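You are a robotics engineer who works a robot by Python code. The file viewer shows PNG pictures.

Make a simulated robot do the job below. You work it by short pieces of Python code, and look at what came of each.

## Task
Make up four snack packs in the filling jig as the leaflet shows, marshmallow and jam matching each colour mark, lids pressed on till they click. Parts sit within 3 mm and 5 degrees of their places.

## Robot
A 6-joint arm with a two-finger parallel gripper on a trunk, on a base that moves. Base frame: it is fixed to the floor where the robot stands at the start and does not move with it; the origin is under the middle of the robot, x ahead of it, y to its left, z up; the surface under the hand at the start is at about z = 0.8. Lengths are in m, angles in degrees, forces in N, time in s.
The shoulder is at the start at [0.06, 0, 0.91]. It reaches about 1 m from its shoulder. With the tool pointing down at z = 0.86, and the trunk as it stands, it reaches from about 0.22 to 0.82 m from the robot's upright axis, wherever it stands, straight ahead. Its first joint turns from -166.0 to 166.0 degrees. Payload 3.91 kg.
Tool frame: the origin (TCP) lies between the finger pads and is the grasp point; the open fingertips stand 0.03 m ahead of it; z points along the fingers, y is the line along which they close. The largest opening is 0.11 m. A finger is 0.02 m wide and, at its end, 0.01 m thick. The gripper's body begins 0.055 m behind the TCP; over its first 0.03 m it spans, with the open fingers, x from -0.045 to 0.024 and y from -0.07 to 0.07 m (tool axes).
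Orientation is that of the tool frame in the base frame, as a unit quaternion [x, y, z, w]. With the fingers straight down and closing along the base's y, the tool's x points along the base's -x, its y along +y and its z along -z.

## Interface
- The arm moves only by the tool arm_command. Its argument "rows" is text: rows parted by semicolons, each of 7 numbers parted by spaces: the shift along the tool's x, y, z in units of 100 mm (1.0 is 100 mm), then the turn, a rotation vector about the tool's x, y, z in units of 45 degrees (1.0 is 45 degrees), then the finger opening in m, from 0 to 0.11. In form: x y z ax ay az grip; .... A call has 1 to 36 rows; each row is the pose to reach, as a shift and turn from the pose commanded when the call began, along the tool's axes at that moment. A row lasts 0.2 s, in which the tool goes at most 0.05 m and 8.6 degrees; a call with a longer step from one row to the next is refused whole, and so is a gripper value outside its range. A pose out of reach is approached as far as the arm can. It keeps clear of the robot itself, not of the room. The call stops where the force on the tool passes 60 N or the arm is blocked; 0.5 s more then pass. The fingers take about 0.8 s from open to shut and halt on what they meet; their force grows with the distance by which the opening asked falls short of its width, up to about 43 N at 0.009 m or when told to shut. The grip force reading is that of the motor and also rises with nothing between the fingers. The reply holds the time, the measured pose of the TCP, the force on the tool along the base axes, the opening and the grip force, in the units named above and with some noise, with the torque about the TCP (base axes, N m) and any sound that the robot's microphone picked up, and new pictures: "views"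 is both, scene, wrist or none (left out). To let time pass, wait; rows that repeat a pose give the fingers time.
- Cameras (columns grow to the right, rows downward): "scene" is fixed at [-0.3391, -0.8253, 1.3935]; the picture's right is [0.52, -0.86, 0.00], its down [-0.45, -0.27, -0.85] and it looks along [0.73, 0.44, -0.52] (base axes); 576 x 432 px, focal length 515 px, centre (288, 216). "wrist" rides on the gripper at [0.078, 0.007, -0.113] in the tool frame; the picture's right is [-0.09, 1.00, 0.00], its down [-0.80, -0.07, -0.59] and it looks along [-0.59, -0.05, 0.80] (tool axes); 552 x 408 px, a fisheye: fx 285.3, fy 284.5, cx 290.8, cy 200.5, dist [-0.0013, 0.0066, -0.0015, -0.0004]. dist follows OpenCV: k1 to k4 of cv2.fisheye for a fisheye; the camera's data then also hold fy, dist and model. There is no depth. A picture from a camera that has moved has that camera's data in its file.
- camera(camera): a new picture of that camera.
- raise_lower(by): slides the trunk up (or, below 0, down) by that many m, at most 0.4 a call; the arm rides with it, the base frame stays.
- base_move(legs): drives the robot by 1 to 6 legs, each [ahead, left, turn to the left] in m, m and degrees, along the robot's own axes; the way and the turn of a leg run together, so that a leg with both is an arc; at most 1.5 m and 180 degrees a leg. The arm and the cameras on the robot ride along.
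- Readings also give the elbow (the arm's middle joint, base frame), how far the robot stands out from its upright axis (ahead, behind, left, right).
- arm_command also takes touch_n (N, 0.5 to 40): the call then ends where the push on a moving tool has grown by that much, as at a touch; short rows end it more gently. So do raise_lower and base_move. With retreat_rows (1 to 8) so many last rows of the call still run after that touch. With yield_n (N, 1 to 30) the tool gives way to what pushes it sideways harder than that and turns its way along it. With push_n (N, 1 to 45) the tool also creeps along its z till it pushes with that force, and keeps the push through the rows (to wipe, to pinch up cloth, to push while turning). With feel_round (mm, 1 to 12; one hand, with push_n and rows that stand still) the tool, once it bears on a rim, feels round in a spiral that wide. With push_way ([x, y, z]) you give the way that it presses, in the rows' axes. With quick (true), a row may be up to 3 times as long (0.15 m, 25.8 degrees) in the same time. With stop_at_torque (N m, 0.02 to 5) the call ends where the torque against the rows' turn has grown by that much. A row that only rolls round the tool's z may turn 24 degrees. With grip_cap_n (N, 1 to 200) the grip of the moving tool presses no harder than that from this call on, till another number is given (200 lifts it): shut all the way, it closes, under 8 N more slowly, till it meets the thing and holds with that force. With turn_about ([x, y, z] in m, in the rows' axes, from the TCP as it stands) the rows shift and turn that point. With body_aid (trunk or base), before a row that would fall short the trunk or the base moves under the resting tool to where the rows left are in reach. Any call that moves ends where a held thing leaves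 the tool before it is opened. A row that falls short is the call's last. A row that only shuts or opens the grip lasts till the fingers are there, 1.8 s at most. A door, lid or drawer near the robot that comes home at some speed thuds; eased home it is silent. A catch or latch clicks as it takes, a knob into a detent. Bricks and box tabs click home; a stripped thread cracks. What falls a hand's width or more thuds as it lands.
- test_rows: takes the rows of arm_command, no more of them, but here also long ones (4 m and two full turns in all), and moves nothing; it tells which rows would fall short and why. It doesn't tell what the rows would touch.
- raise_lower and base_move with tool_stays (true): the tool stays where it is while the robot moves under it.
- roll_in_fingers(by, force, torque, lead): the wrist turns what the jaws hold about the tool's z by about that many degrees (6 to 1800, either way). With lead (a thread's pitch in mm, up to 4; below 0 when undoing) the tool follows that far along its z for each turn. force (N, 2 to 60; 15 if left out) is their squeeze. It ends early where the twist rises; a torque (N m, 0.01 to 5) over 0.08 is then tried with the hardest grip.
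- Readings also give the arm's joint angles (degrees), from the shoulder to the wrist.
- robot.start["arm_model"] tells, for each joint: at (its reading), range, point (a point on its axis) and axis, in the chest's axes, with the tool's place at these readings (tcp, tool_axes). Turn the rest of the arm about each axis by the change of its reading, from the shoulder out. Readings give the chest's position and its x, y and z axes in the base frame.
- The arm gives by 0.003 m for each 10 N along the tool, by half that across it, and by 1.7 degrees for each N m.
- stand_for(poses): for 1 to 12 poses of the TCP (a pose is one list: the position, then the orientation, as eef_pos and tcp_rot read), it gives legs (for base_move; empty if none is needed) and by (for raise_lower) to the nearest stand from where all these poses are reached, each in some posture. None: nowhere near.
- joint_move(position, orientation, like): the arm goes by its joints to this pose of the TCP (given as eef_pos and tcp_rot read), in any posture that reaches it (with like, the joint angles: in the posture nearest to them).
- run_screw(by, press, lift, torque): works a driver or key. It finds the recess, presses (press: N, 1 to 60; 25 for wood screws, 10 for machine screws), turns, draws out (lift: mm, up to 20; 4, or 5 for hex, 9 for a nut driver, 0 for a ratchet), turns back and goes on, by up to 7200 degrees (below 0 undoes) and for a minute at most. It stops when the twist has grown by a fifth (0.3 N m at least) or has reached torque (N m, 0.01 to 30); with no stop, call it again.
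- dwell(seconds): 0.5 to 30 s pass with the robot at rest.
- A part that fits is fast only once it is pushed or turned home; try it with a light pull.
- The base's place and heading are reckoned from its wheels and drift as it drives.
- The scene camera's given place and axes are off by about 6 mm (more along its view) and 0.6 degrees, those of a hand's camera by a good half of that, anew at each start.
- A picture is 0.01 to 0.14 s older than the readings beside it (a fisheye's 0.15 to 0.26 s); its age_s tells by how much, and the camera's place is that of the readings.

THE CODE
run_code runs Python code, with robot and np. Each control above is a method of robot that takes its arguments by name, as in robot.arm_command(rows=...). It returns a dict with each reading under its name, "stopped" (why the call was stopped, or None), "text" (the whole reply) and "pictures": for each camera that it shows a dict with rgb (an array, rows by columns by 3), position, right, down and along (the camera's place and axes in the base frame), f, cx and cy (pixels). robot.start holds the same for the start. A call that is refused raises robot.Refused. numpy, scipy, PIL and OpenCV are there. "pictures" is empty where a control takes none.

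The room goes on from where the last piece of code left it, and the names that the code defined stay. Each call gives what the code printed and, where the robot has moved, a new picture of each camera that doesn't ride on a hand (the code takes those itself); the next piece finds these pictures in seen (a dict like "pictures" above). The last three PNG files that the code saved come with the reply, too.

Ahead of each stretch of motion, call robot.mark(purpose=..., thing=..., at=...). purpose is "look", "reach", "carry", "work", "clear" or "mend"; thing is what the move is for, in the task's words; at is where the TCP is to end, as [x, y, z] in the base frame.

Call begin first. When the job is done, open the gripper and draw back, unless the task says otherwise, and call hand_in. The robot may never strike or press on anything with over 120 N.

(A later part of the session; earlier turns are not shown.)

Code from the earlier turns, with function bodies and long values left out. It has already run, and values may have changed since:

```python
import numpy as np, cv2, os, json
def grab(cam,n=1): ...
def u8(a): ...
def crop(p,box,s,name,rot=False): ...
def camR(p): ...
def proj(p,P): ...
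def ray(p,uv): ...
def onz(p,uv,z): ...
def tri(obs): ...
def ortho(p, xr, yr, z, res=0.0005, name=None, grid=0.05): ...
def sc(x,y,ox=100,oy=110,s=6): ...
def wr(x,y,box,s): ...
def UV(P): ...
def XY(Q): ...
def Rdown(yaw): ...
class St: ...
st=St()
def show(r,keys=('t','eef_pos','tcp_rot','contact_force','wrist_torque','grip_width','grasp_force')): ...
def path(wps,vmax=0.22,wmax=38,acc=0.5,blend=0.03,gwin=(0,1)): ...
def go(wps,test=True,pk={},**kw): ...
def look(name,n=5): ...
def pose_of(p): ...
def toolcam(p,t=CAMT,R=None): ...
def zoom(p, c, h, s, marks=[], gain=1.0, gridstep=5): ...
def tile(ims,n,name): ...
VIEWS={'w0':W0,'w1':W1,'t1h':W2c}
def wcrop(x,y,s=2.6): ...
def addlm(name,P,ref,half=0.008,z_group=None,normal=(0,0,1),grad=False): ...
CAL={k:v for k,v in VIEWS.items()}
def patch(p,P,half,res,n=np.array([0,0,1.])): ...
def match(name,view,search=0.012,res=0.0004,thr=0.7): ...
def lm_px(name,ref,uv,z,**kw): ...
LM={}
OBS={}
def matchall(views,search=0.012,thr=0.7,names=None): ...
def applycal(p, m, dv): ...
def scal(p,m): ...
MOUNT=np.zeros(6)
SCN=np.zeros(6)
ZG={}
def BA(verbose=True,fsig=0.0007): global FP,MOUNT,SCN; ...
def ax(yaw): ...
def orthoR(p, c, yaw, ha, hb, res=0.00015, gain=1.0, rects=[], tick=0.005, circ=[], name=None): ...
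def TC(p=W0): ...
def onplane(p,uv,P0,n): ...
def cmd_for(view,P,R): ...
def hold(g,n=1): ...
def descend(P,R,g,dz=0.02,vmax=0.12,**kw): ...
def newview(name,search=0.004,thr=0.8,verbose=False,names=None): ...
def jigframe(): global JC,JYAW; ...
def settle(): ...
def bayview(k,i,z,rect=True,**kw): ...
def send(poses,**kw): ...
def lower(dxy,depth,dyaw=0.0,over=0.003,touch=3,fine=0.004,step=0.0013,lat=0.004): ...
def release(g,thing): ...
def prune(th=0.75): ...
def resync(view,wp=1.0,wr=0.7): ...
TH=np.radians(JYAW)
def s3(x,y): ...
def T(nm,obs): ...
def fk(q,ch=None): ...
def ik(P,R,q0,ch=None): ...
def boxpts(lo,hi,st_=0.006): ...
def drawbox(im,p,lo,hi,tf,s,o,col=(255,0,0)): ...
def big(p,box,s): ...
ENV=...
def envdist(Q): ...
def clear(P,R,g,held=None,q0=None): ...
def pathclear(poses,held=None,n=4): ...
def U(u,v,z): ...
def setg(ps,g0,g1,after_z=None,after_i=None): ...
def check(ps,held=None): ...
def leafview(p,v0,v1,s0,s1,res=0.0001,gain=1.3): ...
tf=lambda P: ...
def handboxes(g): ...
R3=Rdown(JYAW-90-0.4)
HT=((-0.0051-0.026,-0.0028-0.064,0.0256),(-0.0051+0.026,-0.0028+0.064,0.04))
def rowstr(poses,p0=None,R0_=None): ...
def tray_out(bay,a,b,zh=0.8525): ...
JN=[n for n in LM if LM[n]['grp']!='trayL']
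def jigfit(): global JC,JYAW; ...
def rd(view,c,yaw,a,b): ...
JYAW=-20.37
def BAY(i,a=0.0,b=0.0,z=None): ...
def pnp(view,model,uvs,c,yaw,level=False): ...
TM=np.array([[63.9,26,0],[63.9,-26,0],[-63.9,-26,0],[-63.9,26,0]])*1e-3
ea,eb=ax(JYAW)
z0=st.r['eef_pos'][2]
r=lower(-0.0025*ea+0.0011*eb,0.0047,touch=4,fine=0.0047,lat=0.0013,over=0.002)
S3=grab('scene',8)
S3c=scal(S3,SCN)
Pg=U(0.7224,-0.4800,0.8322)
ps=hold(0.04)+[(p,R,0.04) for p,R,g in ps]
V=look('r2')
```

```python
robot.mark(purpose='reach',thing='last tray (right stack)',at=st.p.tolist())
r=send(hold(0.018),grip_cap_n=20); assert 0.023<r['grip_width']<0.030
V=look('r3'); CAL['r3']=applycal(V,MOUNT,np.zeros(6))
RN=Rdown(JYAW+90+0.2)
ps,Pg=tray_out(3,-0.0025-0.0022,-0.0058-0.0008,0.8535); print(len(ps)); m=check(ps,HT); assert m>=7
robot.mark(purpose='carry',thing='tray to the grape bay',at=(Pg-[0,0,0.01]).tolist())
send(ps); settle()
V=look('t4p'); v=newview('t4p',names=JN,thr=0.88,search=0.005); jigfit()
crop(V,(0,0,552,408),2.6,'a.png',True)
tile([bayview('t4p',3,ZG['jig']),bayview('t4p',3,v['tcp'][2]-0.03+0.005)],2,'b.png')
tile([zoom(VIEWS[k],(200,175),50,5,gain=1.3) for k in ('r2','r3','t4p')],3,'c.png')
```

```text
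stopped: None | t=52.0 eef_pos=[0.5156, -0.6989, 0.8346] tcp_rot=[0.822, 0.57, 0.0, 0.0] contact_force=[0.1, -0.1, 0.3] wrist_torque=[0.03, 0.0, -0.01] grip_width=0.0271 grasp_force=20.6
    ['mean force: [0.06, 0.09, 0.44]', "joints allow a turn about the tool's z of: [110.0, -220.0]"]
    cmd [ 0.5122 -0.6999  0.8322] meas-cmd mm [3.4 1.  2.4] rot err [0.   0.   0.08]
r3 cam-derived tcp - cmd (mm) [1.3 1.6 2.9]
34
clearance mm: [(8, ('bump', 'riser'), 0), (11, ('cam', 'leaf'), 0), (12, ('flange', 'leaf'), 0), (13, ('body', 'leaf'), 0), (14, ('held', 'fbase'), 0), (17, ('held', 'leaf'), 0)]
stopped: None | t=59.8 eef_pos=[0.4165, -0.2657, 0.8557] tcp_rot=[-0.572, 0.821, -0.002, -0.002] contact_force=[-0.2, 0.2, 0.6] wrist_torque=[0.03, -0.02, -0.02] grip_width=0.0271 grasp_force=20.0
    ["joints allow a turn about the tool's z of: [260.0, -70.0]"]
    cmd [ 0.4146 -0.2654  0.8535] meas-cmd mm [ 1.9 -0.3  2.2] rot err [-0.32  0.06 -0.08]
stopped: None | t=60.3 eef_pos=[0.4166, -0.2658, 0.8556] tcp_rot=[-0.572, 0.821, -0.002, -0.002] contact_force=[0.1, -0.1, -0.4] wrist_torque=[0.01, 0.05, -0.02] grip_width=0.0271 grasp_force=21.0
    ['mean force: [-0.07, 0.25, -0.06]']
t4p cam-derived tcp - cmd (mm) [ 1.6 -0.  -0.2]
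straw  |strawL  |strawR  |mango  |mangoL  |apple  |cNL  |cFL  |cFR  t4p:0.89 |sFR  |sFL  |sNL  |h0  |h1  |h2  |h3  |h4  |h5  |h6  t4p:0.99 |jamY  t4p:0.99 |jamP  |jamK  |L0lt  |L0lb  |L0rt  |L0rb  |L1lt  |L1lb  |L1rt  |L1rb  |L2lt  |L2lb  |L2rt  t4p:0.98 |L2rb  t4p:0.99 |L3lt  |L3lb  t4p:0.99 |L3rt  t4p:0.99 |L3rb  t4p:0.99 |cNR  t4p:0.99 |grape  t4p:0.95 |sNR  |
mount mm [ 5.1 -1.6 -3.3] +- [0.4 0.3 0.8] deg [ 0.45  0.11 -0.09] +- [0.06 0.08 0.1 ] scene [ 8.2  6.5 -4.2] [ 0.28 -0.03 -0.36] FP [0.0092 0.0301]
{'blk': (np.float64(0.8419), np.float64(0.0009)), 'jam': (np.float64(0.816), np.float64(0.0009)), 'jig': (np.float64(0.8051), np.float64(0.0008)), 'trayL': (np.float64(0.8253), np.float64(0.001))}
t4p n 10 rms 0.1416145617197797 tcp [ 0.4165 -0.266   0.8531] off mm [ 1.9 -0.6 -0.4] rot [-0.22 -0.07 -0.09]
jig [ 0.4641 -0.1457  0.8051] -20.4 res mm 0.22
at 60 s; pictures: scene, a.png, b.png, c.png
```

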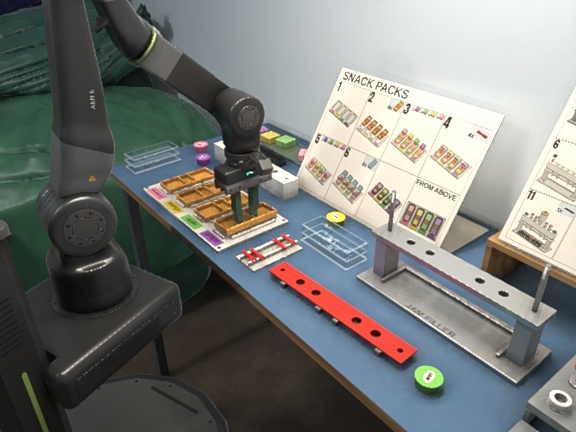

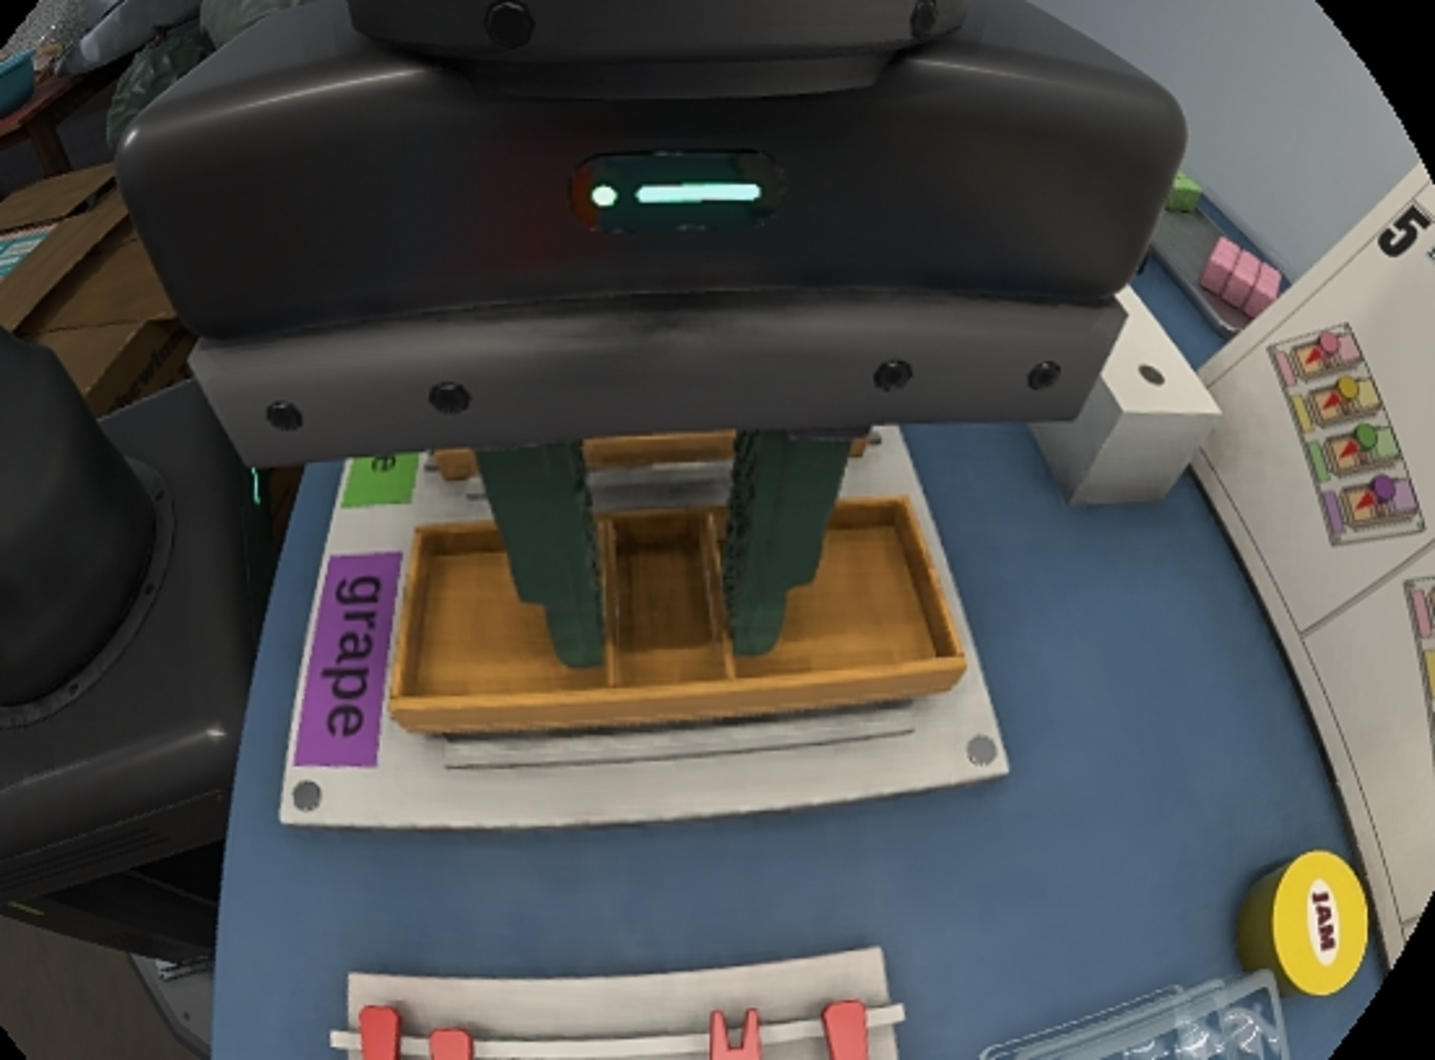

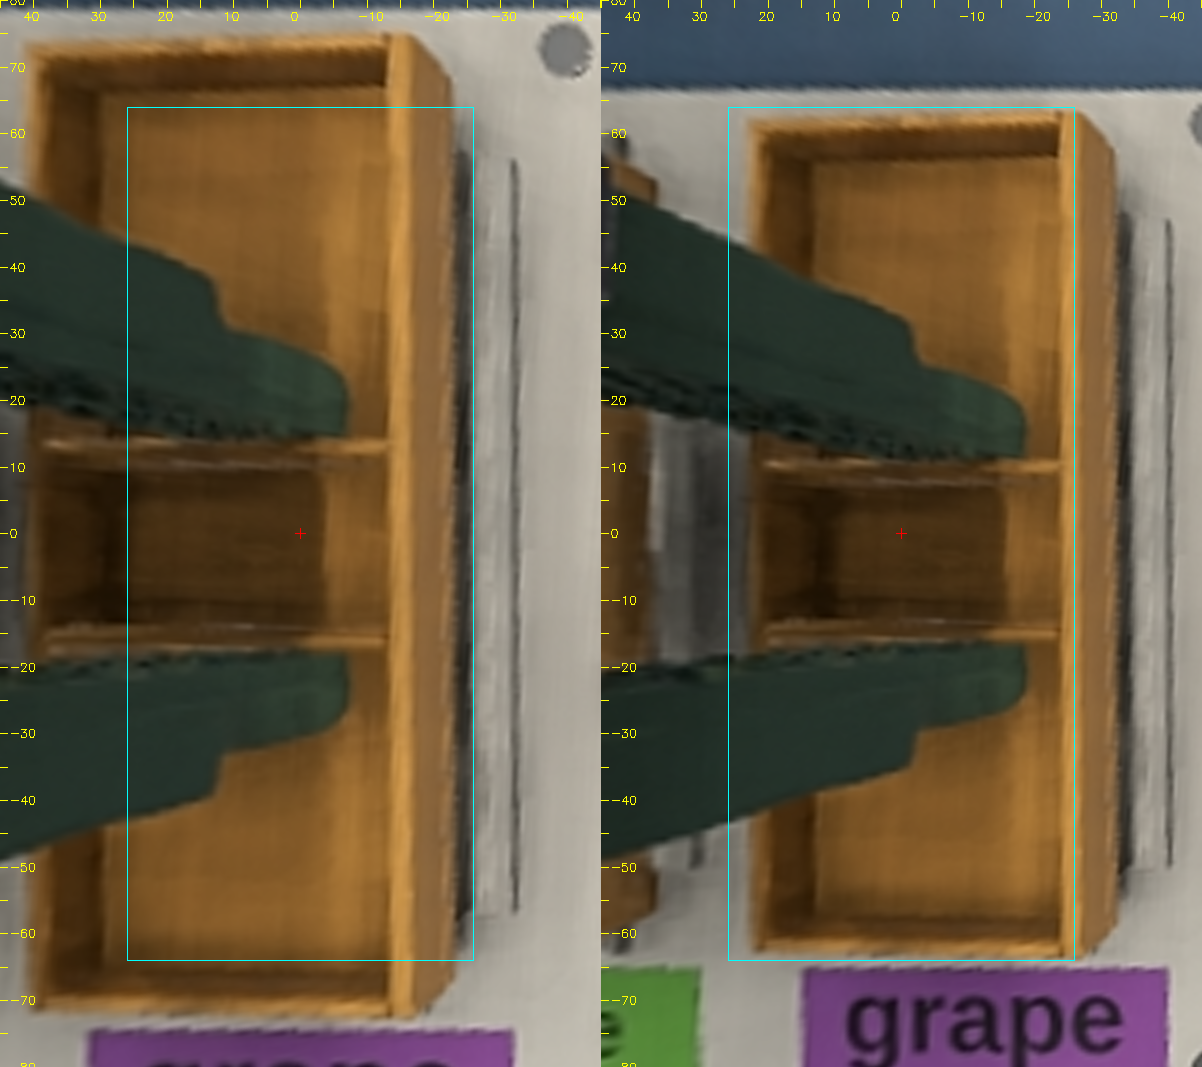

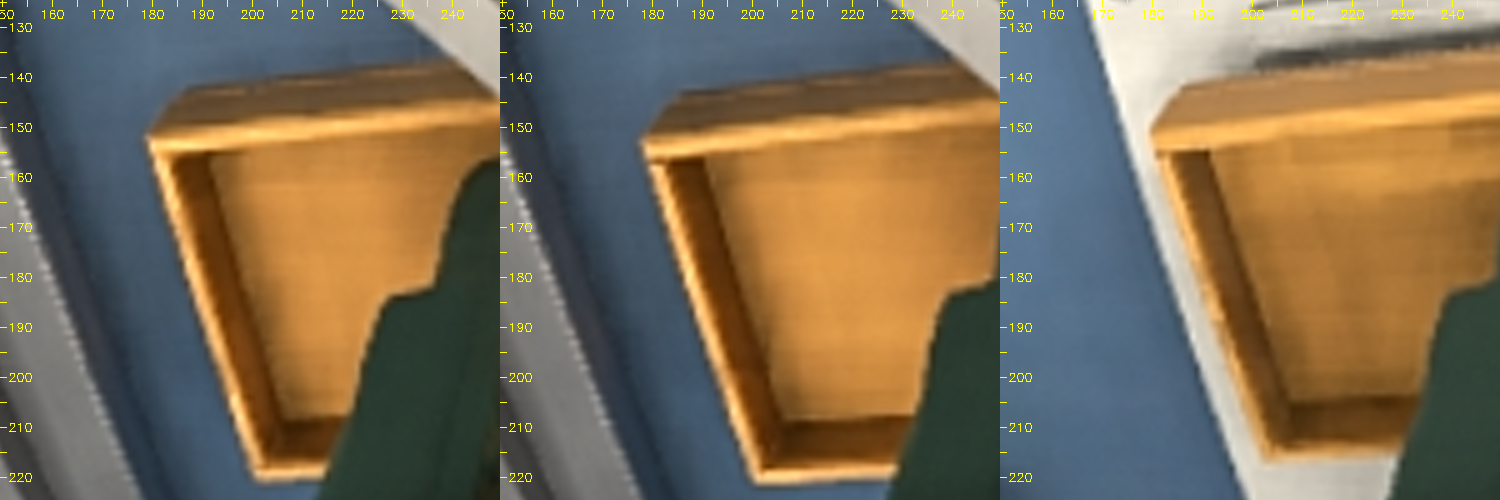

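```python
cc=BAY(3,z=CAL['t4p']['tcp'][2]-0.03+0.005)
uvs=np.array([rd('t4p',cc,JYAW,a,b) for a,b in [(62.1,22.8),(63.3,-26.7),(-63.7,-26.7),(-62.5,22.4)]])
x=pnp('t4p',TM,uvs,BAY(3,z=ZG['jig']+0.014),JYAW)
ea,eb=ax(JYAW); z0=st.r['eef_pos'][2]
assert np.abs(x[:2]).max()<0.003
r=lower(-x[0]*ea-x[1]*eb,x[2]+0.001,dyaw=-np.degrees(x[5]),touch=4,fine=0.004,lat=0.002,over=0.0025); print('sank',z0-r['eef_pos'][2])
V=look('t4e'); v=newview('t4e',names=JN,thr=0.88); jigfit()
tile([bayview('t4e',3,ZG['jig']+0.014),bayview('t4e',3,ZG['jig']+0.0125)],2,'b.png')
```

```text
shift mm [-0.3 -0.4  6.7] rot deg [-3.17 -0.43 -0.19] res [ 0.  -0.  -0.   0.   0.  -0.1 -0.1  0. ]
stopped: stopped in row 7: the force on the tool changed by as much as was asked; the commanded pose now lies on the row's line, as far along as the tool got | t=62.3 eef_pos=[0.4168, -0.2635, 0.847] tcp_rot=[-0.571, 0.821, 0.0, 0.0] contact_force=[-1.4, 1.5, 1.8] wrist_torque=[0.06, 0.01, -0.05] grip_width=0.0271 grasp_force=21.0
    ["joints allow a turn about the tool's z of: [260.0, -70.0]", "stopped in row 7: the force on the tool changed by as much as was asked; the commanded pose now lies on the row's line, as far along as the tool got"]
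    cmd [ 0.415  -0.2651  0.8448] meas-cmd mm [1.8 1.6 2.2] rot err [ 0.    0.   -0.36]
sank 0.008600000000000052
t4e cam-derived tcp - cmd (mm) [1.6 0.6 2. ]
straw  |strawL  |strawR  |mango  |mangoL  |apple  |cNL  |cFL  |cFR  t4e:0.89 |sFR  |sFL  |sNL  |h0  |h1  |h2  |h3  |h4  |h5  |h6  t4e:0.99 |jamY  t4e:0.98 |jamP  |jamK  |L0lt  |L0lb  |L0rt  |L0rb  |L1lt  |L1lb  |L1rt  |L1rb  |L2lt  |L2lb  |L2rt  t4e:0.99 |L2rb  t4e:0.99 |L3lt  t4e:0.97 |L3lb  t4e:0.99 |L3rt  t4e:0.99 |L3rb  t4e:0.98 |cNR  t4e:0.99 |grape  t4e:0.96 |sNR  |
mount mm [ 5.1 -1.6 -3.3] +- [0.3 0.3 0.8] deg [ 0.46  0.1  -0.09] +- [0.06 0.08 0.1 ] scene [ 8.6  7.  -4.4] [ 0.27 -0.04 -0.36] FP [0.0092 0.0301]
{'blk': (np.float64(0.8421), np.float64(0.0009)), 'jam': (np.float64(0.8163), np.float64(0.0009)), 'jig': (np.float64(0.8053), np.float64(0.0008)), 'trayL': (np.float64(0.8254), np.float64(0.001))}
t4e n 11 rms 0.10756755471879138 tcp [ 0.417  -0.2654  0.8461] off mm [ 2.  -0.3  1.3] rot [-0.07 -0.06 -0.33]
jig [ 0.4641 -0.1456  0.8053] -20.4 res mm 0.29
at 62 s; pictures: scene, b.png
```

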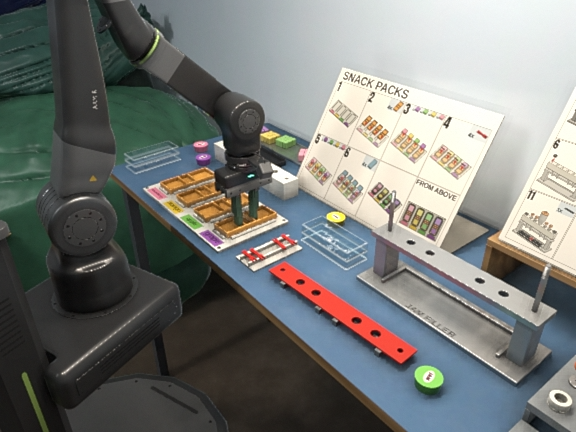

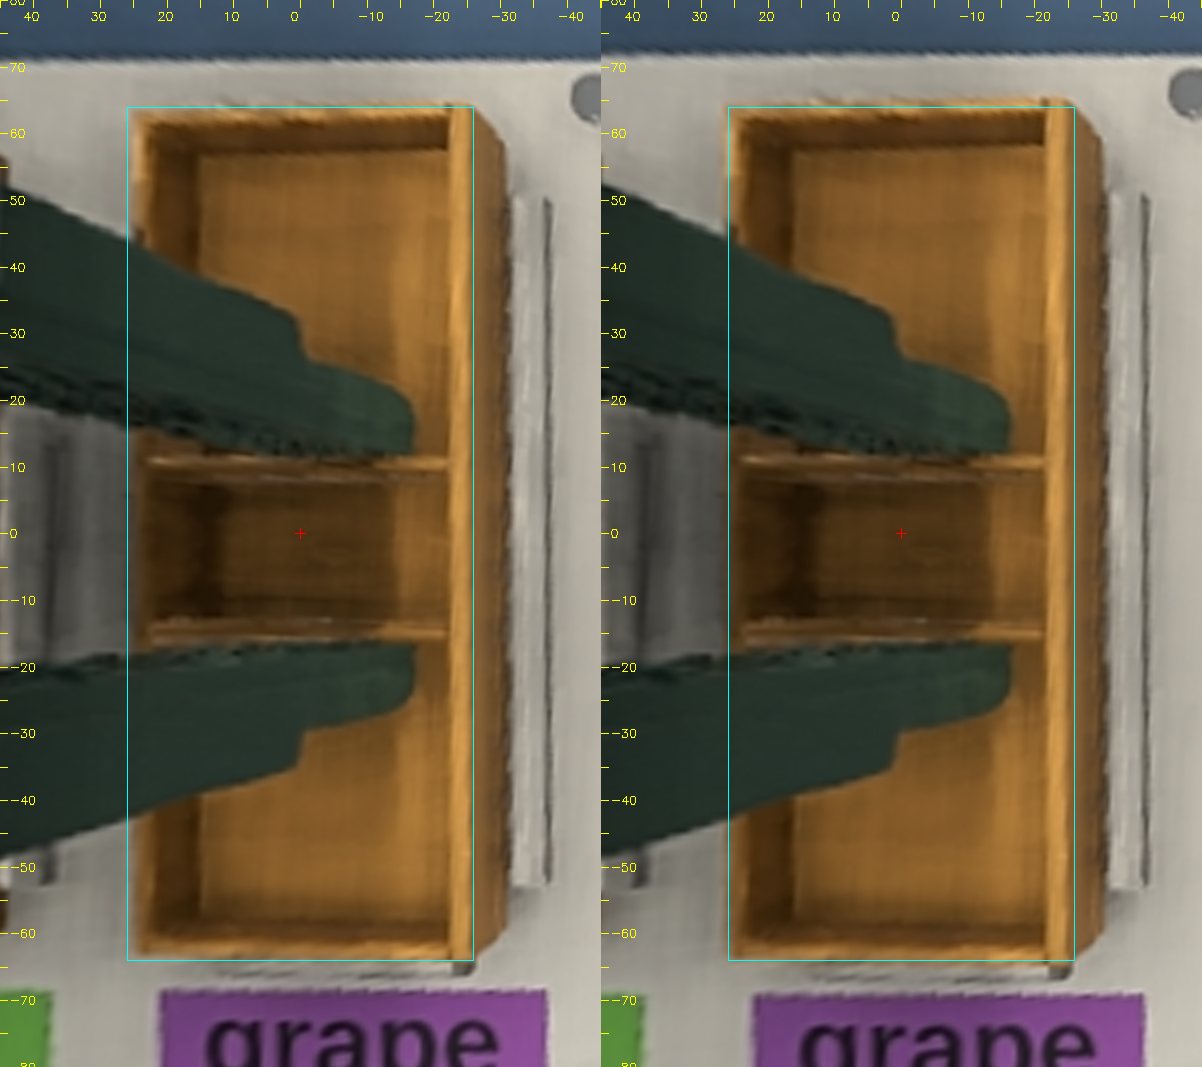

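```python
S3c=scal(S3,SCN)
for z in (0.818,):
    tile([orthoR(p,U(0.80,0.19,z),JYAW,0.09,0.16,res=0.0004,gain=g,tick=0.01) for p,g in ((S3c,0.9),(CAL['w1'],1.3),(CAL['t3p'],1.3),(CAL['t3e'],1.3))],2,'a.png')
crop(S3,(235,115,315,170),14,'b.png')
```

```text
at 62 s; pictures: a.png, b.png
```

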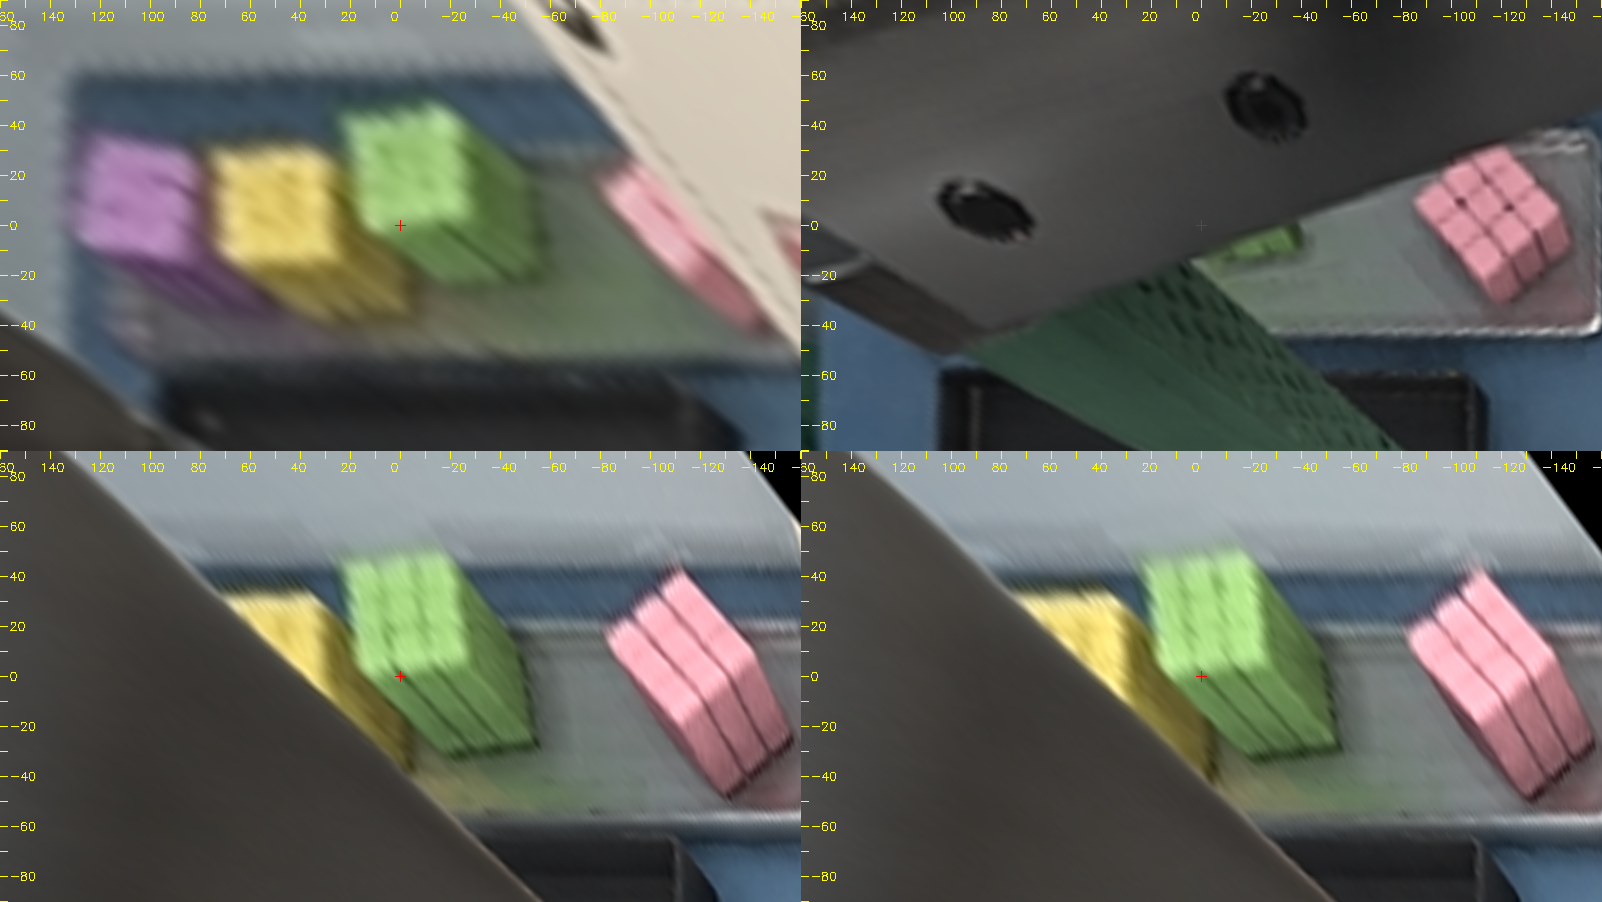

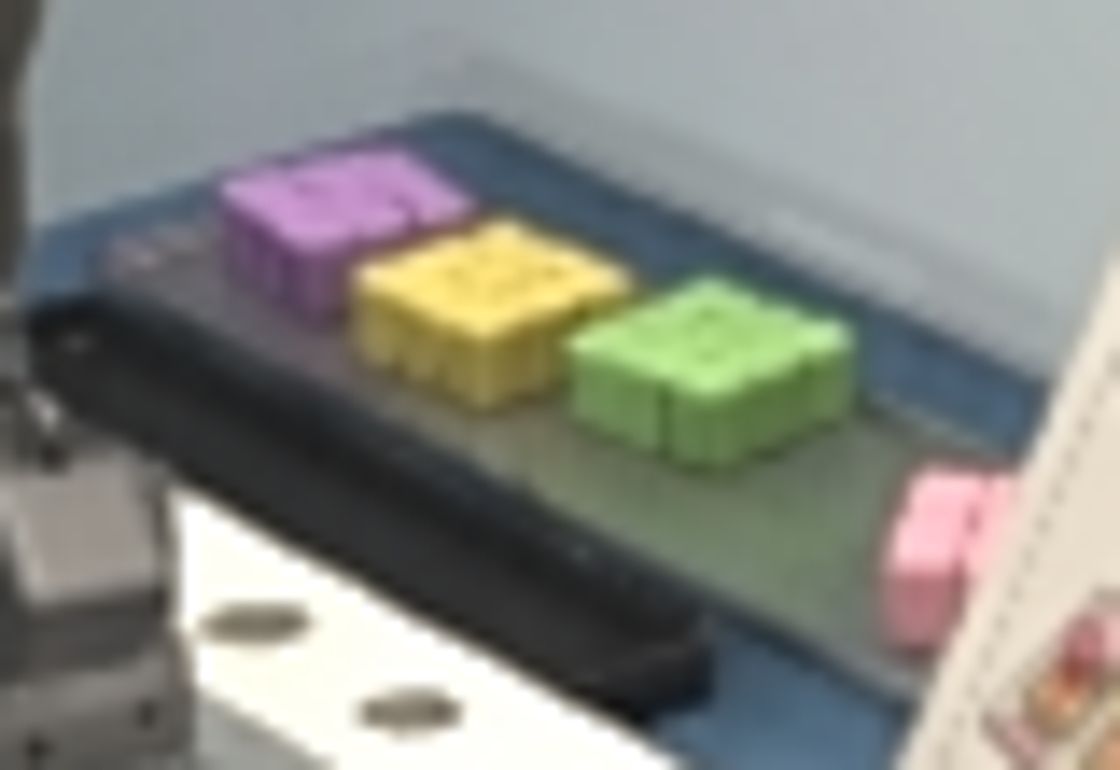

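```python
ENV['wall']=((0.895,-1.5,0.0),(1.2,1.0,2.0)); ENV['block']=((0.627,-0.04,0.796),(0.672,0.28,0.843)); ENV['black']=((0.69,0.07,0.796),(0.752,0.30,0.812))
resync('t4e',1.0,0.7)
def relpath(gopen,wps,g2,after_z,**pk):
    ps=path(wps,**pk); return hold(gopen)+setg(ps,gopen,g2,after_z=after_z)
Ph=U(0.803,0.235,0.895); RM=Rdown(JYAW+90+2)
ps=relpath(0.04,[(st.p+[0,0,0.05],st.R,0.04),(U(0.74,0.17,0.915),RM,0.06),(Ph,RM,0.06)],0.06,0.875,vmax=0.22,acc=0.35,blend=0.04); print(len(ps)); assert check(ps)>12
robot.mark(purpose='reach',thing='yellow marshmallow',at=U(0.803,0.237,0.844).tolist())
send(ps); settle()
V=look('m1h',6); v=newview('m1h',names=JN,thr=0.88,search=0.005)
crop(V,(0,0,552,408),2.6,'a.png',True)
orthoR(CAL['m1h'],U(0.80,0.235,0.822),JYAW,0.06,0.09,res=0.00013,gain=1.1,name='b.png');
```

```text
16
clearance mm: [(21, ('body', 'wall'), 15), (31, ('f-', 'block'), 6), (37, ('f+', 'block'), 9), (42, ('fore', 'wall'), 15), (47, ('f-u', 'wall'), 15), (47, ('flange', 'wall'), 15)]
stopped: None | t=66.8 eef_pos=[0.8341, -0.0542, 0.895] tcp_rot=[-0.585, 0.811, -0.001, -0.001] contact_force=[0.0, 0.4, 1.3] wrist_torque=[0.02, -0.02, -0.01] grip_width=0.0602 grasp_force=0.1
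    ["joints allow a turn about the tool's z of: [230.0, -100.0]"]
    cmd [ 0.8348 -0.0567  0.895 ] meas-cmd mm [-0.7  2.5  0. ] rot err [-0.16  0.03  0.  ]
stopped: None | t=67.3 eef_pos=[0.8341, -0.0545, 0.8952] tcp_rot=[-0.585, 0.811, -0.001, -0.001] contact_force=[0.7, -0.5, -0.1] wrist_torque=[0.01, 0.0, -0.01] grip_width=0.0602 grasp_force=0.1
    ['mean force: [-0.19, -0.05, 0.13]']
m1h cam-derived tcp - cmd (mm) [0.6 1.7 0.4]
straw  |strawL  |strawR  |mango  |mangoL  |apple  |cNL  |cFL  m1h:0.91 |cFR  |sFR  |sFL  |sNL  |h0  |h1  m1h:0.98 |h2  m1h:0.98 |h3  |h4  |h5  |h6  |jamY  |jamP  m1h:0.94 |jamK  m1h:0.97 |L0lt  |L0lb  |L0rt  |L0rb  |L1lt  |L1lb  |L1rt  |L1rb  |L2lt  |L2lb  |L2rt  |L2rb  |L3lt  |L3lb  |L3rt  |L3rb  |cNR  |grape  |sNR  |
mount mm [ 5.2 -1.7 -3.5] +- [0.3 0.3 0.8] deg [ 0.44  0.1  -0.13] +- [0.06 0.07 0.09] scene [ 8.1  5.7 -3.9] [ 0.29 -0.04 -0.33] FP [0.0092 0.0302]
{'blk': (np.float64(0.842), np.float64(0.0009)), 'jam': (np.float64(0.8161), np.float64(0.0009)), 'jig': (np.float64(0.8052), np.float64(0.0008)), 'trayL': (np.float64(0.8255), np.float64(0.001))}
m1h n 5 rms 0.06304458180011939 tcp [ 0.8345 -0.0557  0.8955] off mm [-0.3  1.   0.5] rot [-0.12  0.01  0.1 ]
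at 67 s; pictures: scene, a.png, b.png
```

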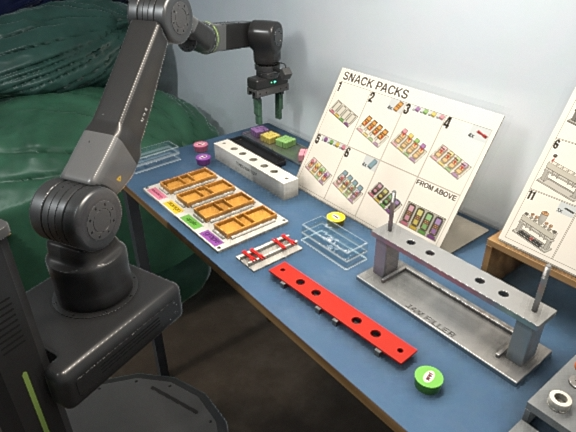

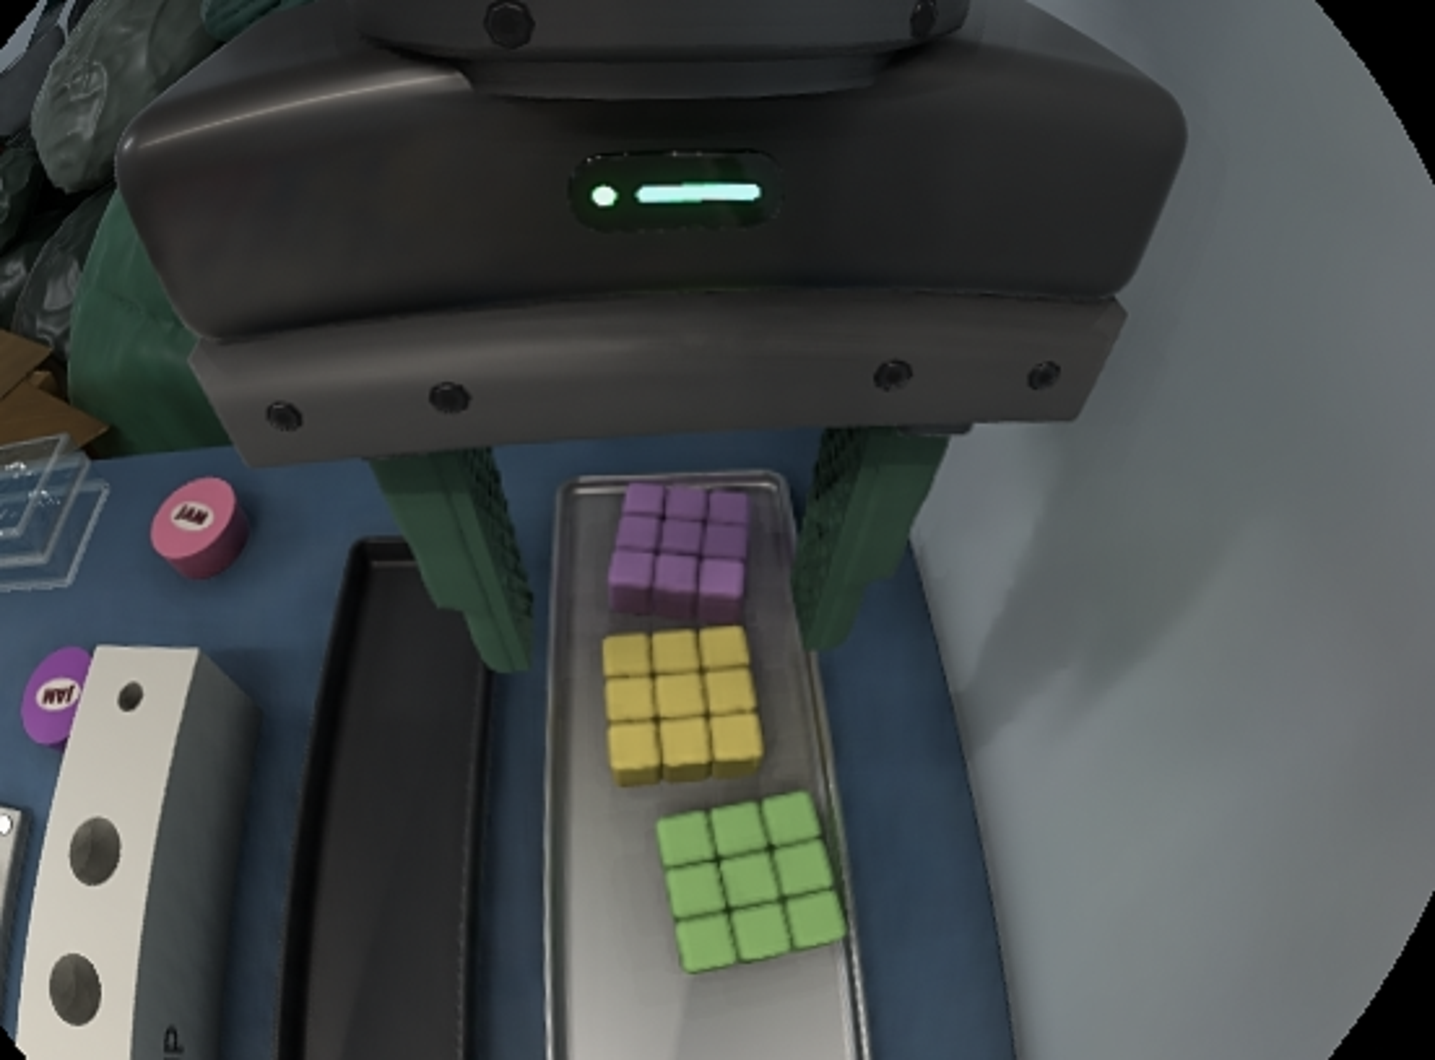

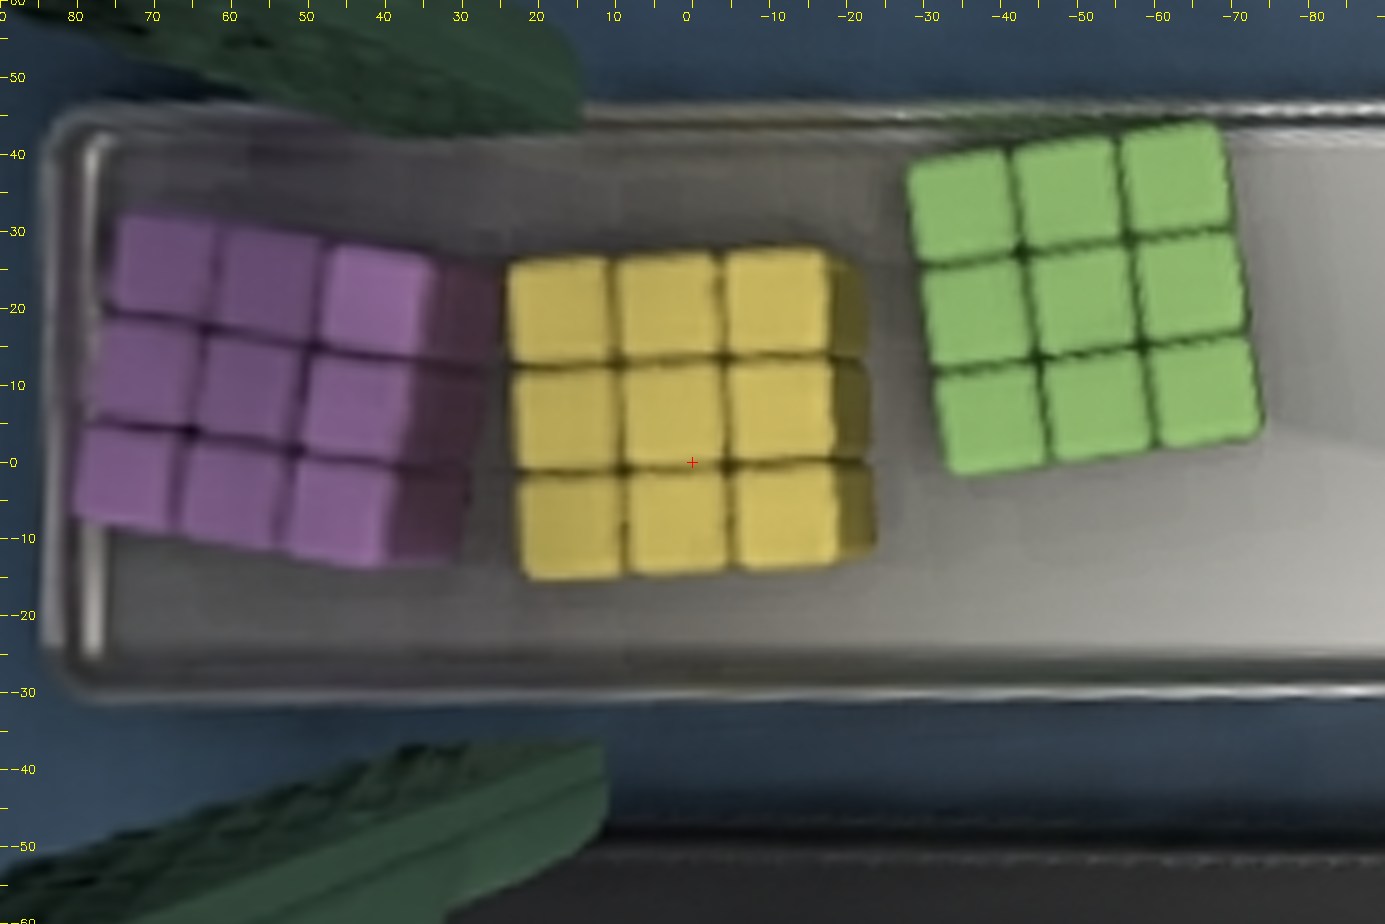

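```python
ea,eb=ax(JYAW); c=U(0.80,0.235,0.822)
MM={'yellow':(6.5,2.4,2.5),'green':(21.2,-51.1,7.3),'purple':(9.8,57.0,-7.5)}
for k,(a,b,yw) in MM.items():
    addlm('m_'+k,onz(CAL['m1h'],rd('m1h',c,JYAW,a,b),0.8197),'m1h',half=0.022,z_group='mar')
matchall(['t3p','t3e','scene','w1'],0.005,0.6,['m_'+k for k in MM])
for k in MM:
    ob=[(CAL[v],uv) for (n,v),uv in OBS.items() if n=='m_'+k]
    if len(ob)>1: print(k,*tri(ob))
for k in MM:
    for key in [q for q in OBS if q[0]=='m_'+k]: OBS.pop(key)
    LM.pop('m_'+k)
ims=[leafview(CAL[k],-0.435,-0.375,0.02,0.09,res=0.00008,gain=1.5) for k in ('r1','r2')]; tile(ims,2,'a.png')
ims=[leafview(CAL[k],-0.44,-0.32,0.02,0.09,res=0.00015,gain=1.3) for k in ('t2p','t2e','w1','r0')]; tile(ims,2,'b.png')
```

```text
m_yellow  scene:0.82 |m_green  t3p:0.62 t3e:0.61 scene:0.71 |m_purple  |
yellow [ 0.8394 -0.0548  0.8194] [array([-0.1, -0.1]), array([-0.1,  0. ])]
green [ 0.8342 -0.1107  0.8203] [array([0.1, 0. ]), array([ 0.1, -0. ]), array([ 0.1, -0. ]), array([ 0.1, -0.1])]
at 67 s; pictures: a.png, b.png
```

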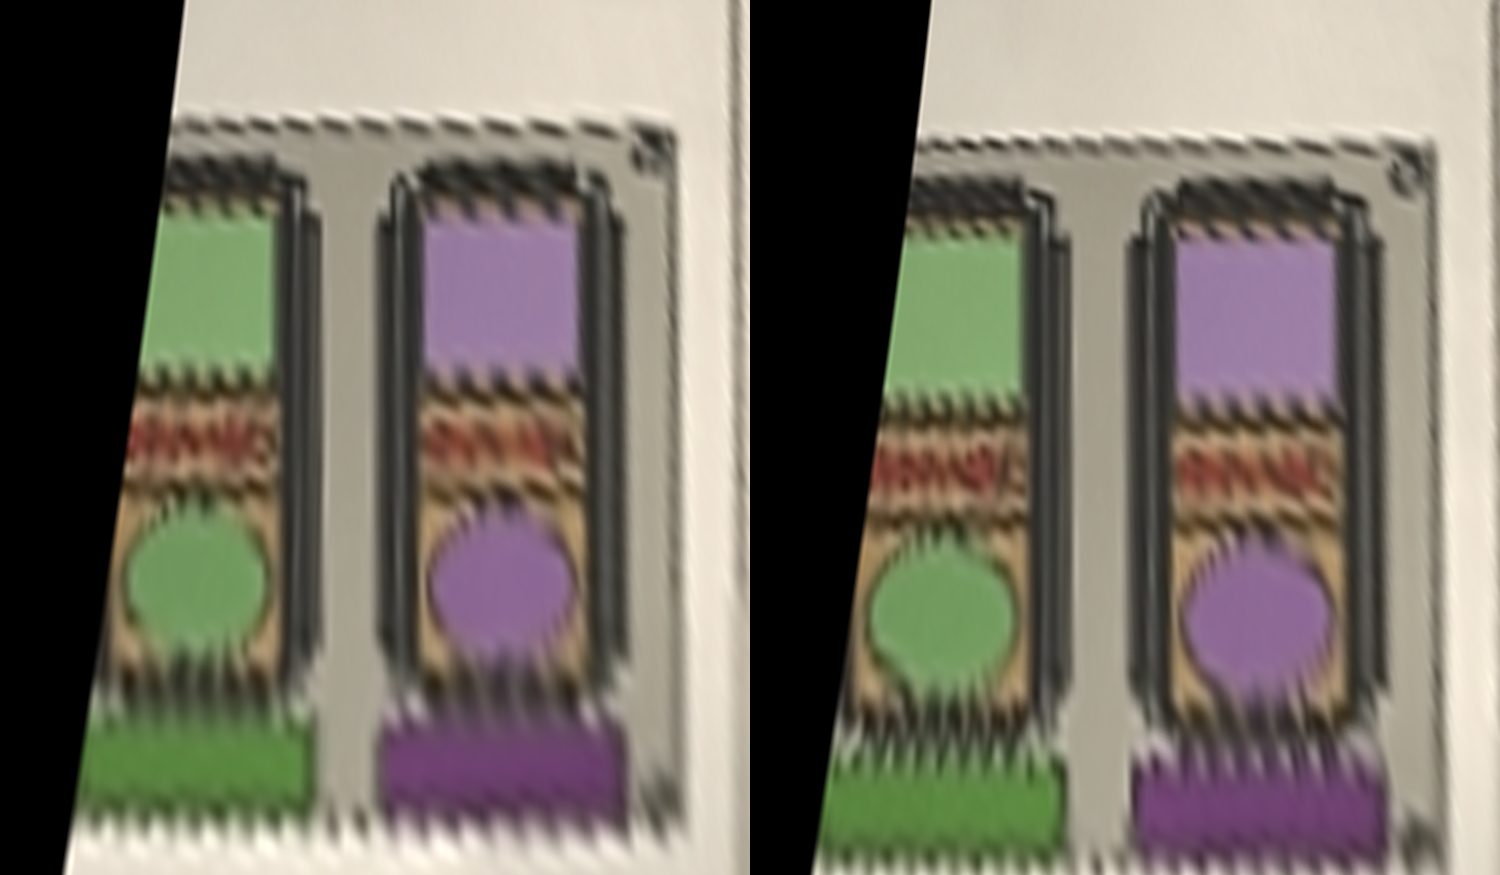

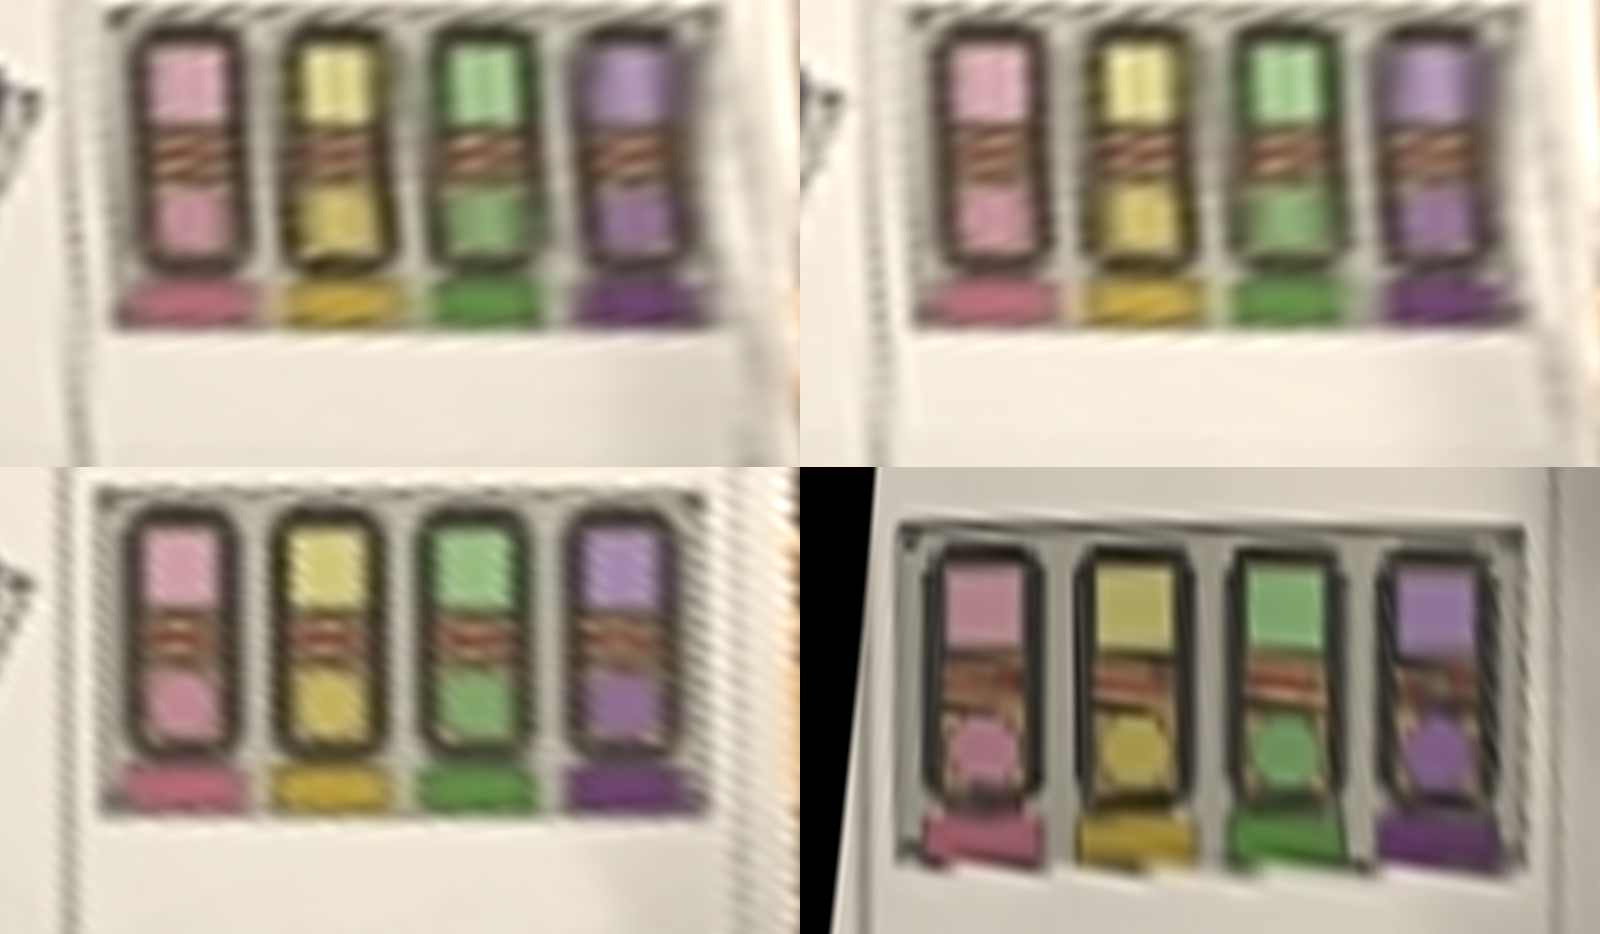

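```python
MP={k:(onz(CAL['m1h'],rd('m1h',c,JYAW,a,b),0.820),JYAW+yw) for k,(a,b,yw) in {'yellow':(6.5,2.4,2.6),'green':(21.2,-51.1,7.3),'purple':(9.8,57.0,-8.0)}.items()}
print({k:(UV(p),y) for k,(p,y) in MP.items()})
resync('m1h',1.0,0.7)
def down_grip(P,R,gopen,gshut,cap,thing,dz=0.018):
    ps=path([(P+[0,0,dz],R,gopen),(P,R,gopen)],vmax=0.1,acc=0.2,blend=0.012); ps=[(p,Rr,gopen) for p,Rr,g in ps]
    robot.mark(purpose='reach',thing=thing,at=list(map(float,P)))
    return send(ps+[(P,R,gopen),(P,R,gshut)],grip_cap_n=cap)
P,yw=MP['yellow']
r=down_grip(P+[0,0,0.03-0.0068],Rdown(yw+90),0.06,0.03,12,'yellow marshmallow')
V=look('m1c'); v=newview('m1c',names=JN,thr=0.88)
crop(V,(150,100,430,260),5,'a.png',True)
orthoR(CAL['m1c'],P,yw,0.04,0.04,res=0.0001,gain=1.1,rects=[(0.021,-0.021,0.021,-0.021)],name='b.png');
```

```text
{'yellow': (array([0.8066, 0.2383, 0.82  ]), np.float64(-17.796372083876253)), 'green': (array([0.8212, 0.1842, 0.82  ]), np.float64(-13.096372083876254)), 'purple': (array([0.8101, 0.2934, 0.82  ]), np.float64(-28.396372083876255))}
stopped: None | t=70.4 eef_pos=[0.8388, -0.0534, 0.8425] tcp_rot=[-0.589, 0.808, 0.001, 0.0] contact_force=[0.6, 0.3, -0.8] wrist_torque=[0.0, -0.01, -0.01] grip_width=0.0417 grasp_force=11.2
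    ['mean force: [0.02, -0.06, -0.22]', "joints allow a turn about the tool's z of: [230.0, -100.0]"]
    cmd [ 0.8392 -0.0549  0.8432] meas-cmd mm [-0.4  1.5 -0.7] rot err [ 0.09  0.07 -0.02]
m1c cam-derived tcp - cmd (mm) [-1.3  0.7 -1. ]
straw  |strawL  |strawR  |mango  |mangoL  |apple  |cNL  |cFL  |cFR  |sFR  |sFL  |sNL  |h0  |h1  |h2  |h3  |h4  |h5  |h6  |jamY  |jamP  |jamK  m1c:0.96 |L0lt  |L0lb  |L0rt  |L0rb  |L1lt  |L1lb  |L1rt  |L1rb  |L2lt  |L2lb  |L2rt  |L2rb  |L3lt  |L3lb  |L3rt  |L3rb  |cNR  |grape  |sNR  |
mount mm [ 5.2 -1.7 -3.5] +- [0.3 0.3 0.8] deg [ 0.44  0.1  -0.13] +- [0.06 0.07 0.08] scene [ 8.1  5.6 -3.9] [ 0.29 -0.04 -0.33] FP [0.0092 0.0302]
{'blk': (np.float64(0.842), np.float64(0.0009)), 'jam': (np.float64(0.8161), np.float64(0.0009)), 'jig': (np.float64(0.8052), np.float64(0.0008)), 'trayL': (np.float64(0.8255), np.float64(0.001))}
m1c n 1 rms 0.012764154978997395 tcp [ 0.8381 -0.0542  0.8422] off mm [-1.1  0.7 -1. ] rot [ 0.04 -0.07 -0.05]
at 70 s; pictures: scene, a.png, b.png
```

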